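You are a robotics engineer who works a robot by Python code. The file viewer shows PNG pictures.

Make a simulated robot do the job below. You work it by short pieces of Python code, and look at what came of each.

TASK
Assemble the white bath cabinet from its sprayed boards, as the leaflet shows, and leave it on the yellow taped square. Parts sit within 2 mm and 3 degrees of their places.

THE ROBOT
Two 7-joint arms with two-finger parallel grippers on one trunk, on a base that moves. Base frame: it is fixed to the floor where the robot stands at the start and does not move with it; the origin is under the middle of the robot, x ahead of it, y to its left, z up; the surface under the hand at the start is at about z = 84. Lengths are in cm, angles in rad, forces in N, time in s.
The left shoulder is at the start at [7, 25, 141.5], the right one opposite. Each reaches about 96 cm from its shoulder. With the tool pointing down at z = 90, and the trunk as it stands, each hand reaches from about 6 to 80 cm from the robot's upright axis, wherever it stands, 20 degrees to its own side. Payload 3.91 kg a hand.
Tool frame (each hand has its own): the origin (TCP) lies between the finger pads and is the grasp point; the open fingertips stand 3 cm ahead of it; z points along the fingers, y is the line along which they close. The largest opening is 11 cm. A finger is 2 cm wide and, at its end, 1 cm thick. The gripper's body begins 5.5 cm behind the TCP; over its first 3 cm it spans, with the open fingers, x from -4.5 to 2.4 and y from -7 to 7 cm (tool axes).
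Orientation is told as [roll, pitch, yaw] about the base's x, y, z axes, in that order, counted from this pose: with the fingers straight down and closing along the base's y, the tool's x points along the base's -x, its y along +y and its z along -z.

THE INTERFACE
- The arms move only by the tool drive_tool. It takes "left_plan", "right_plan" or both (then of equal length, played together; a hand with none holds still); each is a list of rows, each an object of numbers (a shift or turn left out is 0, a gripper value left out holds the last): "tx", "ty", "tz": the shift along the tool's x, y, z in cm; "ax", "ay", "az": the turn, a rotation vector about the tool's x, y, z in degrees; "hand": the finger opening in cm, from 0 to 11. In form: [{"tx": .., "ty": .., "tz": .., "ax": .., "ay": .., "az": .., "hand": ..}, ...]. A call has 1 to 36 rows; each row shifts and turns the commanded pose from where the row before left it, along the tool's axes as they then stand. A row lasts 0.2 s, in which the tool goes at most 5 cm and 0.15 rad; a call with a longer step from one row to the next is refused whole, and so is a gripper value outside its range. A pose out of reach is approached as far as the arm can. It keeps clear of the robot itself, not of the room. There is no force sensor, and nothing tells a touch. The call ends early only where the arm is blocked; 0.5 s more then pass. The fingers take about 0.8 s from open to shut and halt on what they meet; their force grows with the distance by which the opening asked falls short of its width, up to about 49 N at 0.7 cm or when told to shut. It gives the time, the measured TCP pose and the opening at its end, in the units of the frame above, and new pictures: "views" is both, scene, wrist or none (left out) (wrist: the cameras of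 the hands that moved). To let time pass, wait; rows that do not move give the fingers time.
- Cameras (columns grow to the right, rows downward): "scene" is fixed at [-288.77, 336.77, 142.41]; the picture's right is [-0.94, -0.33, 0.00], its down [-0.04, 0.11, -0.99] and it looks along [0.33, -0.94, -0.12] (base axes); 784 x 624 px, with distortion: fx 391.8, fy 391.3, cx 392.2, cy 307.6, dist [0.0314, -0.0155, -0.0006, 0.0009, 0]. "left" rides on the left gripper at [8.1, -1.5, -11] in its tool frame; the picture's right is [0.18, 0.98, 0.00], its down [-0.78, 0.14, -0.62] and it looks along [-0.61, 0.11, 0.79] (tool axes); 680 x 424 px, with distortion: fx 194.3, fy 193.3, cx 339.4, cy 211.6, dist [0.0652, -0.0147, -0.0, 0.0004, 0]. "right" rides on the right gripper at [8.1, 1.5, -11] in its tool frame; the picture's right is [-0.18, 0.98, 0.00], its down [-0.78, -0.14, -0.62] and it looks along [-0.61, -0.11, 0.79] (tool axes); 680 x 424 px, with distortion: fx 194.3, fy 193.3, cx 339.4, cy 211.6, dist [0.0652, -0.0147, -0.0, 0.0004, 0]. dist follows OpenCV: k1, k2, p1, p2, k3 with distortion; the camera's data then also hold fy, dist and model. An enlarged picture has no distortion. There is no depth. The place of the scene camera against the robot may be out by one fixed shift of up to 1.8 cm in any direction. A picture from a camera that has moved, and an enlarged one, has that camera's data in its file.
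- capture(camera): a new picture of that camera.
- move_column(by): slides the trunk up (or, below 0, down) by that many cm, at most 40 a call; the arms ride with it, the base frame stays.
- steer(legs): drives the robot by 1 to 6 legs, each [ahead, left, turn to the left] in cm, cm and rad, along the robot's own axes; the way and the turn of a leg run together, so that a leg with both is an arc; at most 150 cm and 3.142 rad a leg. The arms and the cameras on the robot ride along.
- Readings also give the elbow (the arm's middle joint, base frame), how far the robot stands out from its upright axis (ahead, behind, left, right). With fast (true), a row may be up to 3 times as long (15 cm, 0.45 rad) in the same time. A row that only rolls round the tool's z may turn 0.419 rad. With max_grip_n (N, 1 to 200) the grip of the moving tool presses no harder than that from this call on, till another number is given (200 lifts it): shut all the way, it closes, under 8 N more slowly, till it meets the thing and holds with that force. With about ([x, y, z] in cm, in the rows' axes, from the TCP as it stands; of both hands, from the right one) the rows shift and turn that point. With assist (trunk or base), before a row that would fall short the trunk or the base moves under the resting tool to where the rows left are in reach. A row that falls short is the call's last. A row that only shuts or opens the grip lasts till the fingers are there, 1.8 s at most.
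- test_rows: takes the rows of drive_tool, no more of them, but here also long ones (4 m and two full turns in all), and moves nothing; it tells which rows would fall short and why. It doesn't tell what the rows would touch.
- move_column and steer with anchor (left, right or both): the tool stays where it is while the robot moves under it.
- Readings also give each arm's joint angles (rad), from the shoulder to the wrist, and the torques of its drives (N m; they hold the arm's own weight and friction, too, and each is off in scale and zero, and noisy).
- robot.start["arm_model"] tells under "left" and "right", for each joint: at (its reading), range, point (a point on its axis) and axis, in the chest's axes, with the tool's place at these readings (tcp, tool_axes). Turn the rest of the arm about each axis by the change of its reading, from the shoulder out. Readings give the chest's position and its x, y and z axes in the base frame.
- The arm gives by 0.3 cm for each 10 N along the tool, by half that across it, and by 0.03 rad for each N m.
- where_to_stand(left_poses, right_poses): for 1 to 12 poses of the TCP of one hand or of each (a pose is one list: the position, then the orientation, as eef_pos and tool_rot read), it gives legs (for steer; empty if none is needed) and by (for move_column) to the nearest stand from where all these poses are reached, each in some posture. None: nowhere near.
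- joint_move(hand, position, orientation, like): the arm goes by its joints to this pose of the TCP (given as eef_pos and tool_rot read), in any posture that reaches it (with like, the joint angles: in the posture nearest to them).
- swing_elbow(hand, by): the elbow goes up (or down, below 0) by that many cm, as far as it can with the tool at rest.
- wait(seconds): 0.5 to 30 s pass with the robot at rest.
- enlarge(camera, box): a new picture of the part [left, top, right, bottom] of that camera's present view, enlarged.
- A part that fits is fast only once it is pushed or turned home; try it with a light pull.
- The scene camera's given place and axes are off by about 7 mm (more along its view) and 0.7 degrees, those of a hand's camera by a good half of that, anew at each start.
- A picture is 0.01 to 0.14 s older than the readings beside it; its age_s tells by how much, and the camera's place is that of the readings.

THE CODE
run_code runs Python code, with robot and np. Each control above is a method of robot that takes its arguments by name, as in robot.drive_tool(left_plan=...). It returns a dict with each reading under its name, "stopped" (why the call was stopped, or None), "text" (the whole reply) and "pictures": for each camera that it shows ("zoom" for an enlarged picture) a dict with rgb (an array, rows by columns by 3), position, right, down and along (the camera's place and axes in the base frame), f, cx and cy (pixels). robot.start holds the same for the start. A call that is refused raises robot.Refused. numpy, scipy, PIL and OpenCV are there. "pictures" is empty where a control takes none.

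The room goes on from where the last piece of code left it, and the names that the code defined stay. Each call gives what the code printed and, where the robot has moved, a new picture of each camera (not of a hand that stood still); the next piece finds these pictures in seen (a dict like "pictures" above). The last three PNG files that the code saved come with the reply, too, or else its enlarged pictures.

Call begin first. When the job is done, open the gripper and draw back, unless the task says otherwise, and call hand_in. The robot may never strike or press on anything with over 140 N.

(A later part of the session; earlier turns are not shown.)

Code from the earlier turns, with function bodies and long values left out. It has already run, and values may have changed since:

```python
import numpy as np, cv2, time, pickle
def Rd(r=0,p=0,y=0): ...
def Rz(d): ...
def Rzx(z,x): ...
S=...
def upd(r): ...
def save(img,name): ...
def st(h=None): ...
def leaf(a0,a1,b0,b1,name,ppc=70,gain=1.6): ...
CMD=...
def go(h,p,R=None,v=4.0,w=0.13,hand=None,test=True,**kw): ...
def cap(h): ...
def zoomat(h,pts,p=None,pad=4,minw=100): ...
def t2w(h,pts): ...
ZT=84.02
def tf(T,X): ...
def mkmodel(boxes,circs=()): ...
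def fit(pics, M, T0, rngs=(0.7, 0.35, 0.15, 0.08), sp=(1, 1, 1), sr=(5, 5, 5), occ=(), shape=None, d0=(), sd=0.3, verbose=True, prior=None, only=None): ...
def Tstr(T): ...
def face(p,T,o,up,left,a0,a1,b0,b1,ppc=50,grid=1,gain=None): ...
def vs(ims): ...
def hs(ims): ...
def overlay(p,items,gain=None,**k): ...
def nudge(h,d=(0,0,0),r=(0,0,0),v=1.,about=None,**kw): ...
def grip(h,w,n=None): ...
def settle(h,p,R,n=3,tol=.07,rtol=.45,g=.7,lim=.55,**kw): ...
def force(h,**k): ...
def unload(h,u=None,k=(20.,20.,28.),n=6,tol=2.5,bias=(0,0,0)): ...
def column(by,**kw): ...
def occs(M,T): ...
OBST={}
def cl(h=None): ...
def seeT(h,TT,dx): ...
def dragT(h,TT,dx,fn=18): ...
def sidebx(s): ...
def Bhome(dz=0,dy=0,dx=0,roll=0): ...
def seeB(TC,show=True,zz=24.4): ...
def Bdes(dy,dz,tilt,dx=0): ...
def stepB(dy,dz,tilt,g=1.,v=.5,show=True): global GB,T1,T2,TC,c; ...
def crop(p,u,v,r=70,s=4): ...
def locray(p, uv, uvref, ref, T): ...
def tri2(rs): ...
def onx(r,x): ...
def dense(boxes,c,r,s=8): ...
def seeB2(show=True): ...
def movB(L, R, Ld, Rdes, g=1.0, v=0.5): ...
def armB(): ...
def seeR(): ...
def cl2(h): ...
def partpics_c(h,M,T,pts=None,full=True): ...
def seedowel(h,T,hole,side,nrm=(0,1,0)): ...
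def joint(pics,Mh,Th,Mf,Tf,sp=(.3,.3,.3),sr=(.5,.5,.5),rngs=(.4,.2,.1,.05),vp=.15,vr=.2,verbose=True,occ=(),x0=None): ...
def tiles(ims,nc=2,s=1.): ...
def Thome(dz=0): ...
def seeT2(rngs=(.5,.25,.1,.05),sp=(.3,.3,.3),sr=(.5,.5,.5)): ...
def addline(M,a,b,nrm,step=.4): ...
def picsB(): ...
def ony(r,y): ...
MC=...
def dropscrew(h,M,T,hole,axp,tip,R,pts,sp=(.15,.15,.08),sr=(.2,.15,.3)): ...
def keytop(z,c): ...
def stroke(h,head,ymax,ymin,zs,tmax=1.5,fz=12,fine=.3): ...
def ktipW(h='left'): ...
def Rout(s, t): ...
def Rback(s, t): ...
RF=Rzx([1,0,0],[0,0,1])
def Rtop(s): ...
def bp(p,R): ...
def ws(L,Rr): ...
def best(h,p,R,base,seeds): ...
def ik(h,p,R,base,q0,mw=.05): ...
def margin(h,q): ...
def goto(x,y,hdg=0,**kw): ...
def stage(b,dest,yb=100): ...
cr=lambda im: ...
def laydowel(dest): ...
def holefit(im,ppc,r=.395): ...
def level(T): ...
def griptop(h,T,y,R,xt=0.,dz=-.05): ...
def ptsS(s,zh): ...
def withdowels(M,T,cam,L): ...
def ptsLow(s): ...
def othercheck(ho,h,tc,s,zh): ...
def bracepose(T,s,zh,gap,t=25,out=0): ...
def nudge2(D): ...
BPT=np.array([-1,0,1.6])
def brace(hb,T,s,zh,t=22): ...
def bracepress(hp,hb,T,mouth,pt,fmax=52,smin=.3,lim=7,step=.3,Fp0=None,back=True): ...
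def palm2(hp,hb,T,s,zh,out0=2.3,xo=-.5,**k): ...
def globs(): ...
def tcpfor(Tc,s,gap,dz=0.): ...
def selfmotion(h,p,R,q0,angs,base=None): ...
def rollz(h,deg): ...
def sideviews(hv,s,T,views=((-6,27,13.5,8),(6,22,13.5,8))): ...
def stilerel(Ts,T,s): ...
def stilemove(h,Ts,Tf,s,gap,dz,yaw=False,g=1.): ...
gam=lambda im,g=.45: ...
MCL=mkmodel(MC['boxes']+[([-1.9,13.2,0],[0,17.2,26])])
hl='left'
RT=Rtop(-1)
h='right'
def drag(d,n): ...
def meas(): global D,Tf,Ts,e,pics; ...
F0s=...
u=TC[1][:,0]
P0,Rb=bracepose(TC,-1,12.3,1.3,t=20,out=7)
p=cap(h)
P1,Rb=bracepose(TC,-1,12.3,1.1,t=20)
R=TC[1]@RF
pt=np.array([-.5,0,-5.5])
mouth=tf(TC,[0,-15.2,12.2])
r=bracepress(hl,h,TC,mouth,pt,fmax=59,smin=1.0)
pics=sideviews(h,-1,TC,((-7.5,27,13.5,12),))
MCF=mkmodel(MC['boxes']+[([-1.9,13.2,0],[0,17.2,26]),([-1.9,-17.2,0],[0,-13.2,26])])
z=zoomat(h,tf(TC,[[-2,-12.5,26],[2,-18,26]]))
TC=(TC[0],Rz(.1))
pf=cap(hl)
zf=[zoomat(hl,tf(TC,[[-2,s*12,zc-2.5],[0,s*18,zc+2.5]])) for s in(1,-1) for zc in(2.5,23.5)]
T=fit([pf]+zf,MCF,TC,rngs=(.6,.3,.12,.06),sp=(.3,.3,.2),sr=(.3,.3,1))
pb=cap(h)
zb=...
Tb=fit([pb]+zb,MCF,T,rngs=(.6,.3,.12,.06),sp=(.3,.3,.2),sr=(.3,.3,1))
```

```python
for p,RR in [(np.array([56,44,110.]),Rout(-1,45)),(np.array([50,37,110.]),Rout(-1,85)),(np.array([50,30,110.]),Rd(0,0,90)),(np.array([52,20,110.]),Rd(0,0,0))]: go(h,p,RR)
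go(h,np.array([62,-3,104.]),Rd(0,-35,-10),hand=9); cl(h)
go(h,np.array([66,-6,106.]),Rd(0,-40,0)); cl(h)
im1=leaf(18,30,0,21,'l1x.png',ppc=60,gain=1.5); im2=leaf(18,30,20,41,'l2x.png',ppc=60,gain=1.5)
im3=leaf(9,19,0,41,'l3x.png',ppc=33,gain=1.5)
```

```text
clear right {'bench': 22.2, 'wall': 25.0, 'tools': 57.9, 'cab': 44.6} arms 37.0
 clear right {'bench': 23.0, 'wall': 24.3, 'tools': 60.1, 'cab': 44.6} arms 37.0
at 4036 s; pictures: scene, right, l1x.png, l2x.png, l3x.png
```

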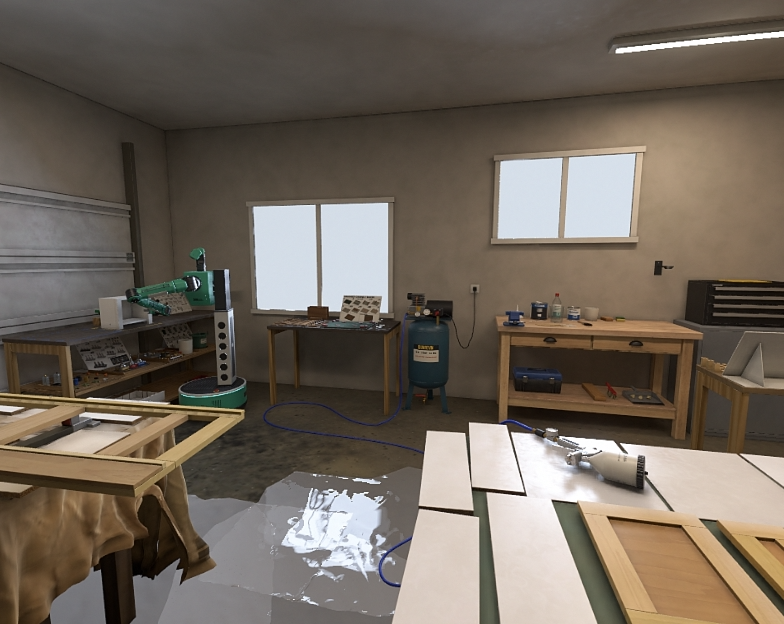

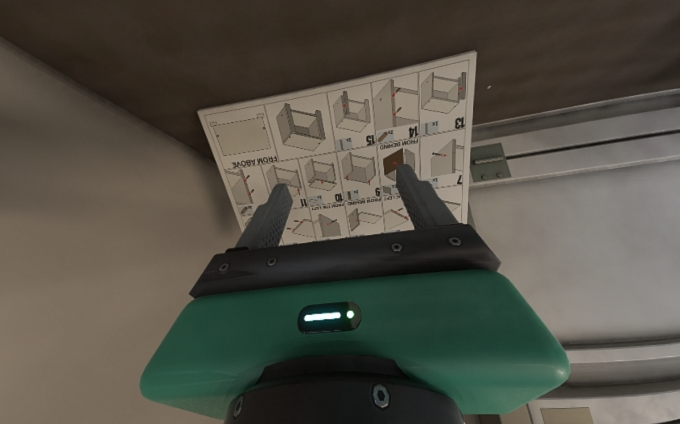

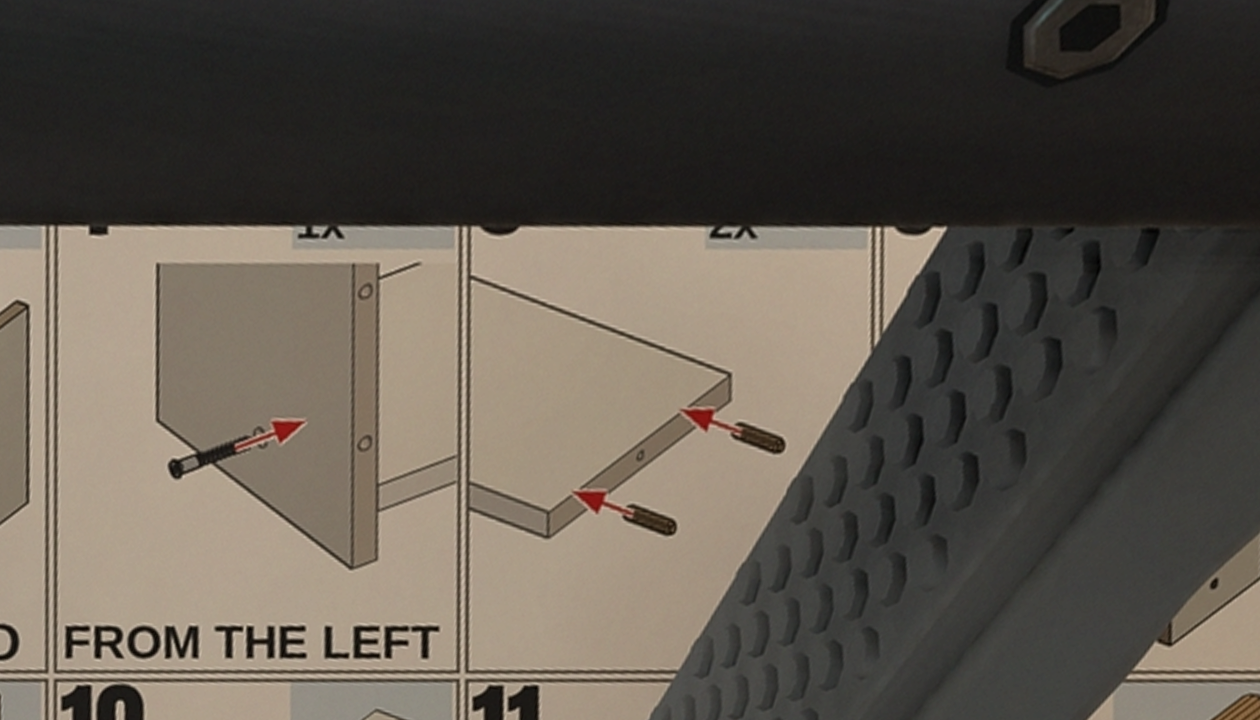

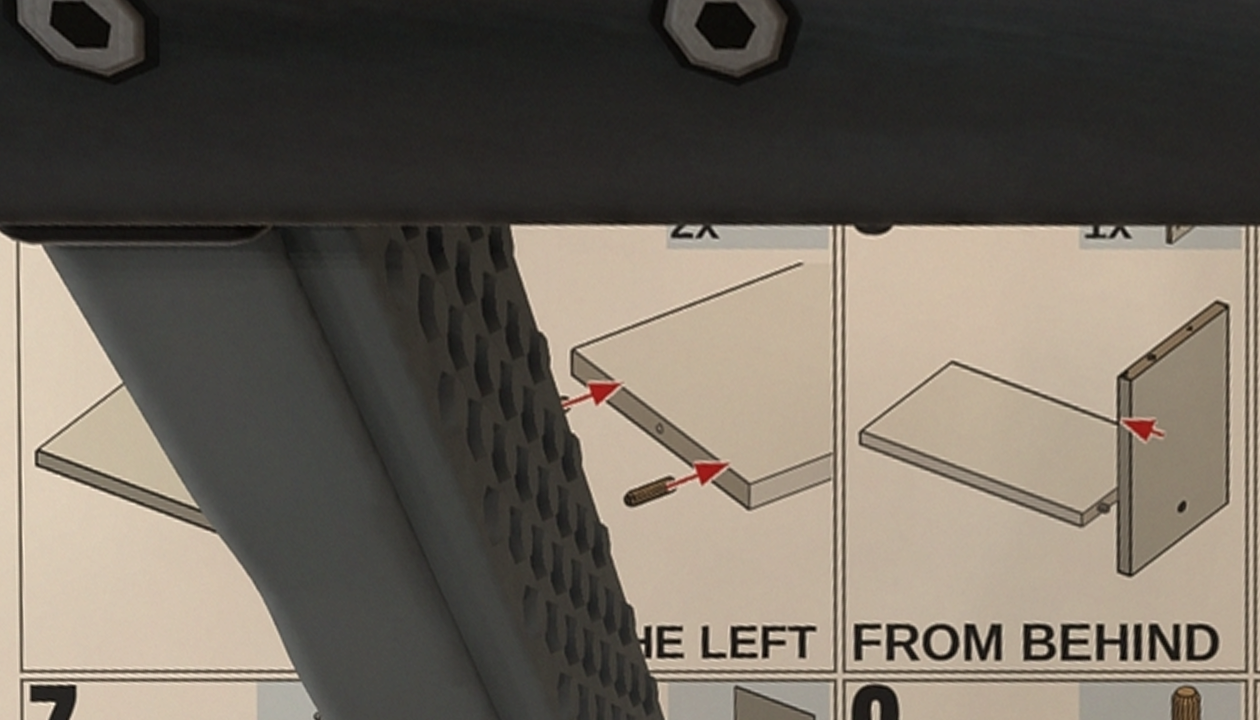

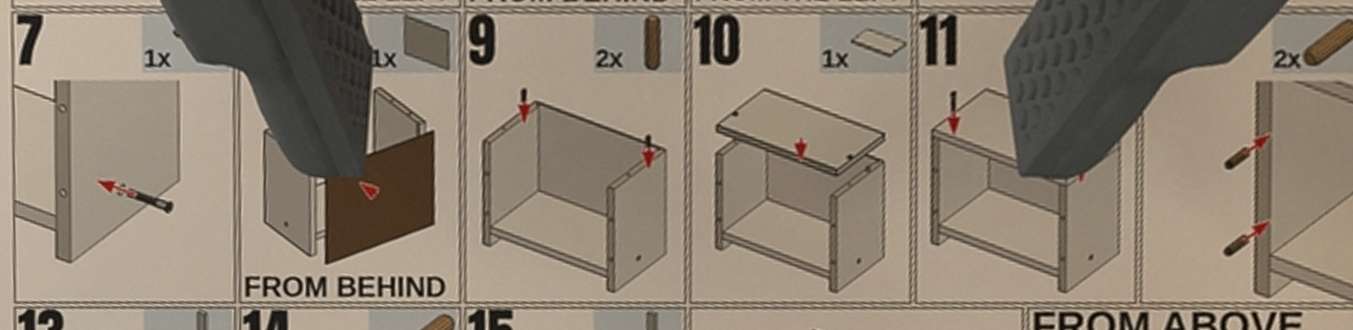

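```python
go(h,np.array([68,2,111.]),Rd(0,-58,0),hand=11); cl(h)
im1=leaf(9.3,19,26.5,34.5,'l1x.png',ppc=100,gain=1.5); im2=leaf(9.3,19,19.8,27.5,'l2x.png',ppc=100,gain=1.5)
```

```text
clear right {'bench': 23.8, 'wall': 25.2, 'tools': 53.7, 'cab': 44.5} arms 37.0
at 4037 s; pictures: scene, right, l1x.png, l2x.png
```

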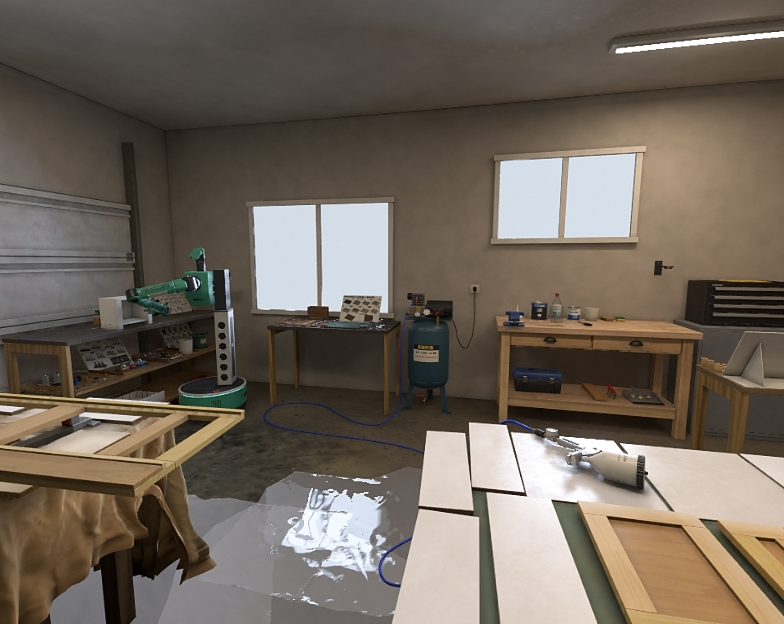

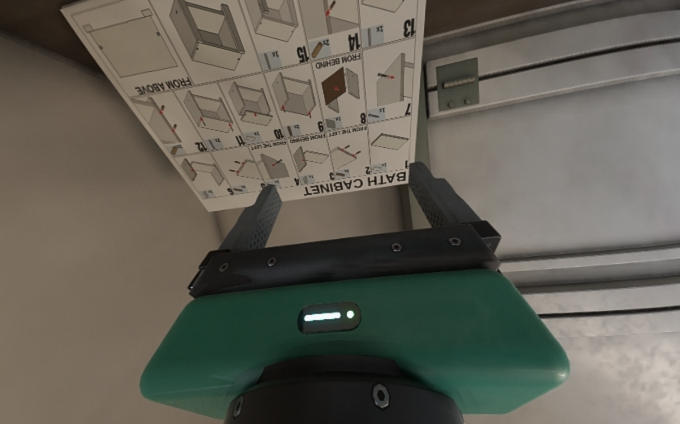

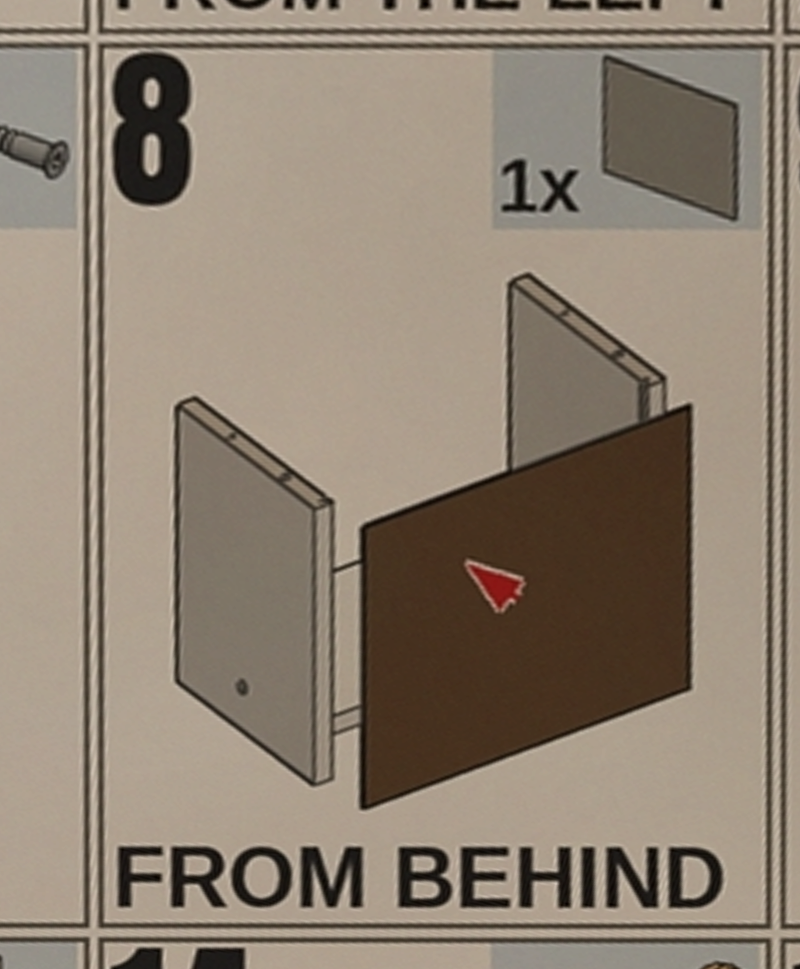

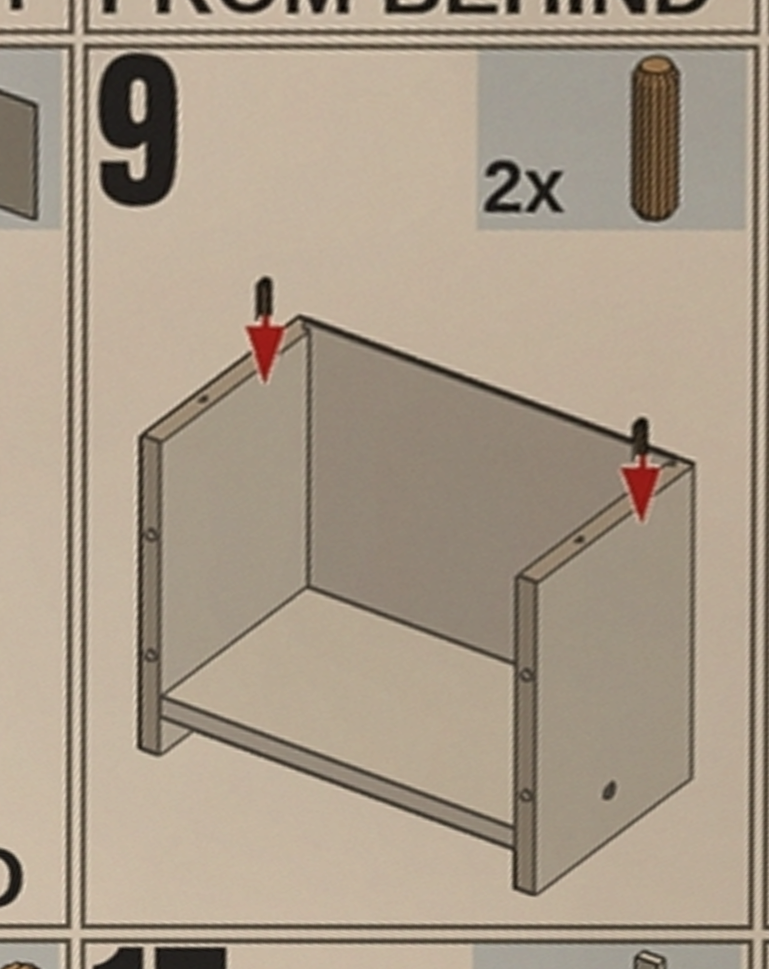

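```python
go(h,np.array([54,10,114.]),Rd(0,-20,0),hand=9); go(h,np.array([48,30,120.]),Rd(0,0,0))
for p,RR in [(np.array([36,73.6,102.]),RT),(np.array([35,77.6,110.]),Rzx([1,0,0],[0,.7,-.7])),(np.array([34,83.6,113.]),Rd(0,-45,20)),(np.array([30,92,120.]),Rd(0,0,20))]: go(hl,p,RR,hand=9)
column(18); goto(-3,70,0); cl()
go(hl,np.array([61,86,136.]),Rd(0,0,0)); go(h,np.array([58,20,132.]),Rd(0,0,0)); cl()
pl=cap(hl); pr=cap(h)
T=fit([pl],MCF,(np.array([49.45,76.65,ZT]),Rz(-.1)),rngs=(.6,.3,.12,.06),sp=(.3,.3,.1),sr=(.3,.3,1)); print(Tstr(T))
print('footprint',tf(T,[[-1.9,17.2,0],[-1.9,-17.2,0],[18,16,0],[18,-16,0]]).round(1))
z1=zoomat(hl,np.array([[38,55,ZT],[90,98,ZT],[38,98,ZT],[90,55,ZT+20],[48,60,110],[48,94,110]]))
zs=[zoomat(hl,tf(T,[[4.5,s*15.2-1.5,26],[7.5,s*15.2+1.5,26]])) for s in(1,-1)]
save(tiles([z1['rgb'],pr['rgb'],zs[0]['rgb'],zs[1]['rgb']],2),'a.png')
```

```text
chest z 140.36 None
base [-2.981 70.351  0.361] None
base [-2.994 70.49  -0.   ] None
 clear left {'bench': 50.4, 'wall': 47.1, 'tools': 53.1, 'cab': 33.6} arms 37.0
 clear right {'bench': 53.8, 'wall': 39.7, 'tools': 58.4, 'cab': 41.7} arms 37.0
 clear left {'bench': 55.3, 'wall': 33.4, 'tools': 42.9, 'cab': 31.9} arms 37.0
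 clear right {'bench': 50.3, 'wall': 36.4, 'tools': 51.3, 'cab': 44.3} arms 37.0
fit shift [-0.04  0.02  0.1 ] rot [-0.05 -0.03 -0.06] sd [0.032 0.025 0.03 ] [0.15 0.14 0.05] n 339 med 0.018 inl 0.96 
[49.42 76.67 84.11] [-0.05 -0.03 -0.16]
footprint [[47.6 93.9 84.1]
 [47.5 59.5 84.1]
 [67.5 92.6 84.1]
 [67.4 60.6 84.1]]
at 4060 s; pictures: scene, right, left, a.png
```

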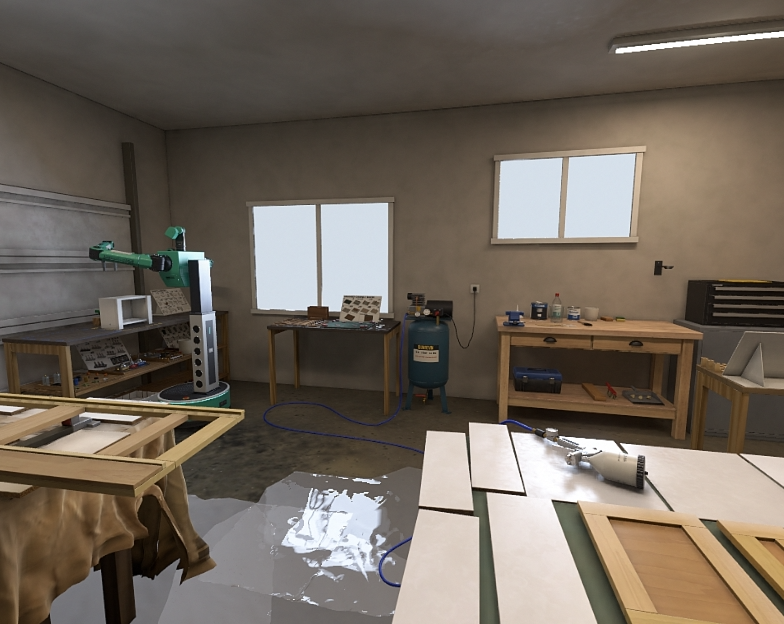

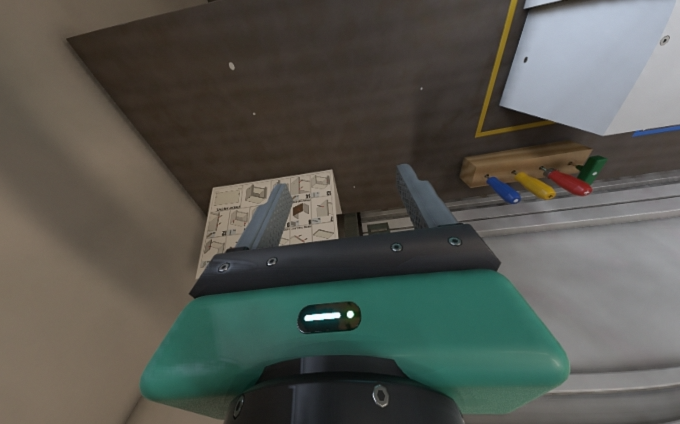

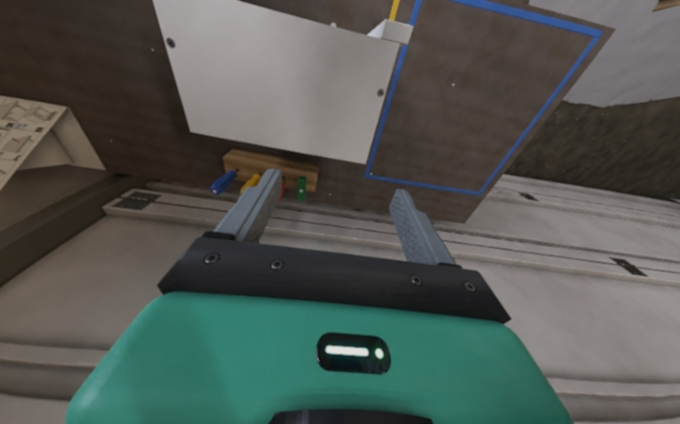

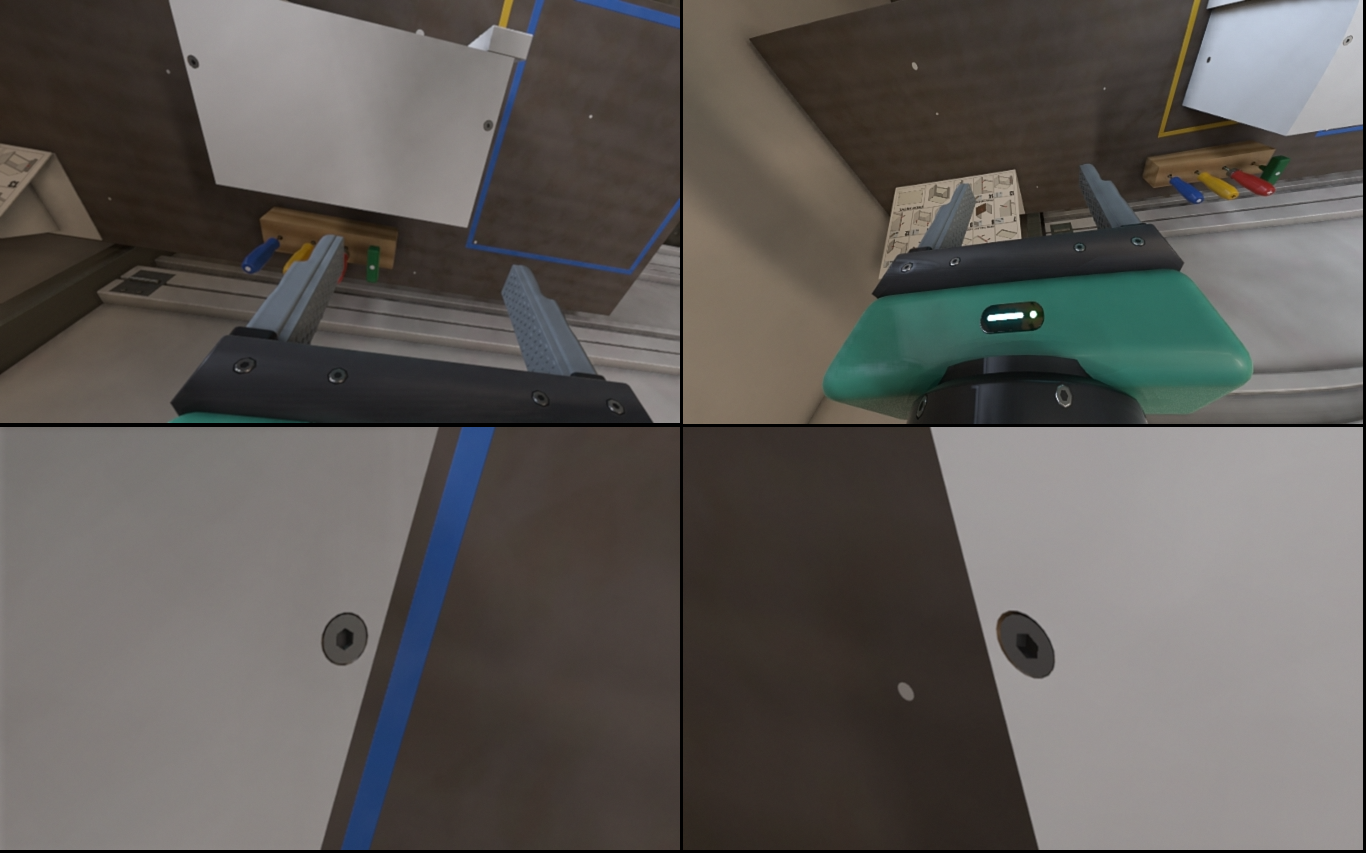

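```python
go(hl,np.array([47,100,134.]),Rd(0,0,0)); go(h,np.array([47,40,132.]),Rd(0,0,0))
goto(-22,70,0); upd(robot.wait(seconds=3)); st(); cl()
b=robot.capture(camera='scene')['pictures']['scene']['rgb']; a=robot.start['pictures']['scene']['rgb']
d=np.abs(cv2.GaussianBlur(a.astype(np.float32),(0,0),1)-cv2.GaussianBlur(b.astype(np.float32),(0,0),1)).max(2)
im=b.copy(); im[d>28]=[255,0,0]; save(im,'a.png')
z=robot.enlarge(camera='scene',box=[60,270,200,381])['pictures']['zoom']; save(z['rgb'],'b.png')
```

```text
base [-22.533  69.899   0.002] None
left pos [ 27.55  99.61 134.09] rpy [-0.   0.2  0.1] open 9.0 q [ 1.76  1.06 -1.45  2.03  1.78 -1.78  1.  ] elb [  6. 129. 146.]
right pos [ 27.64  39.39 132.24] rpy [0.2 0.2 0.1] open 9.02 q [ 1.51  1.06 -1.2   2.04  1.69 -1.87  0.99] elb [  6.  11. 140.]
chest [-21.4  70.  141. ] head 0.1 t 4069.2 stopped None
 clear left {'bench': 56.4, 'wall': 66.6, 'tools': 66.3, 'cab': 34.5} arms 37.0
 clear right {'bench': 54.3, 'wall': 43.3, 'tools': 63.2, 'cab': 35.6} arms 37.0
at 4069 s; pictures: scene, right, left, a.png, b.png
```

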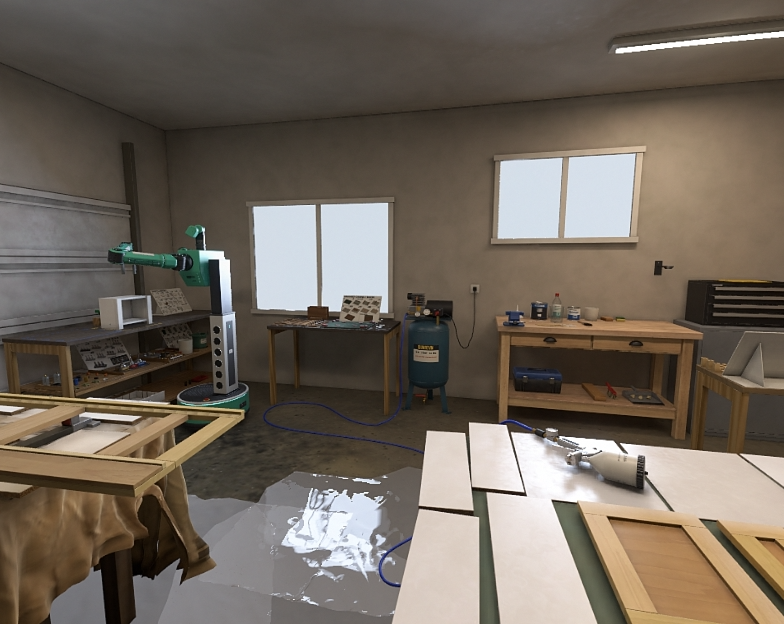

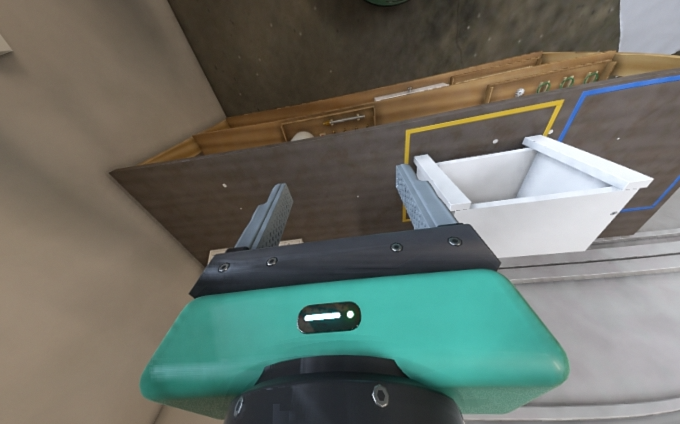

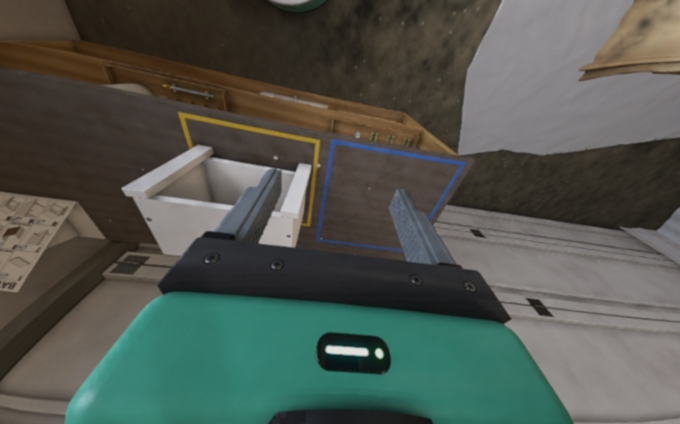

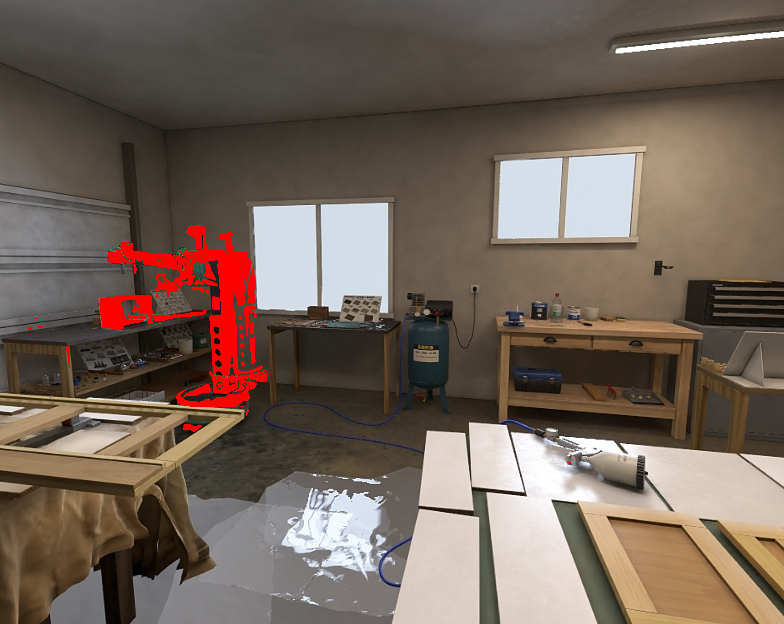

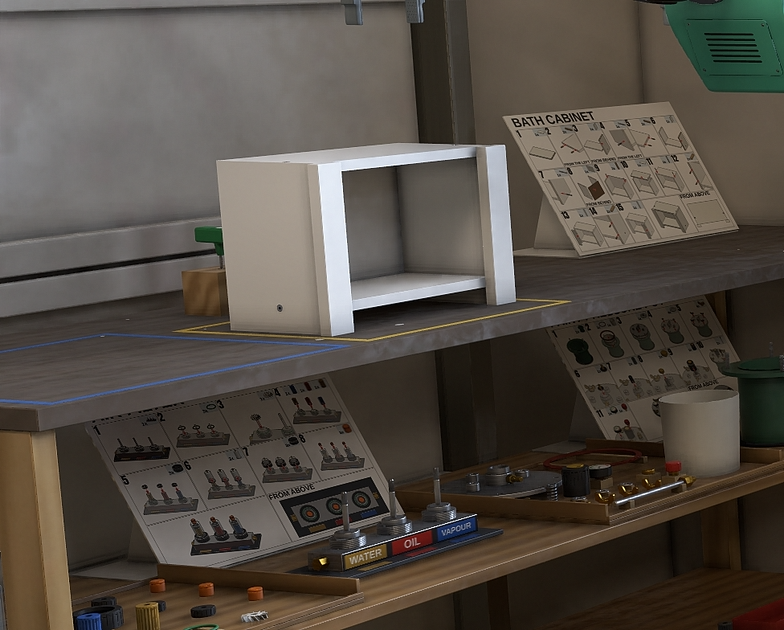

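Request:
hand_in()

```text
Handed in.
```

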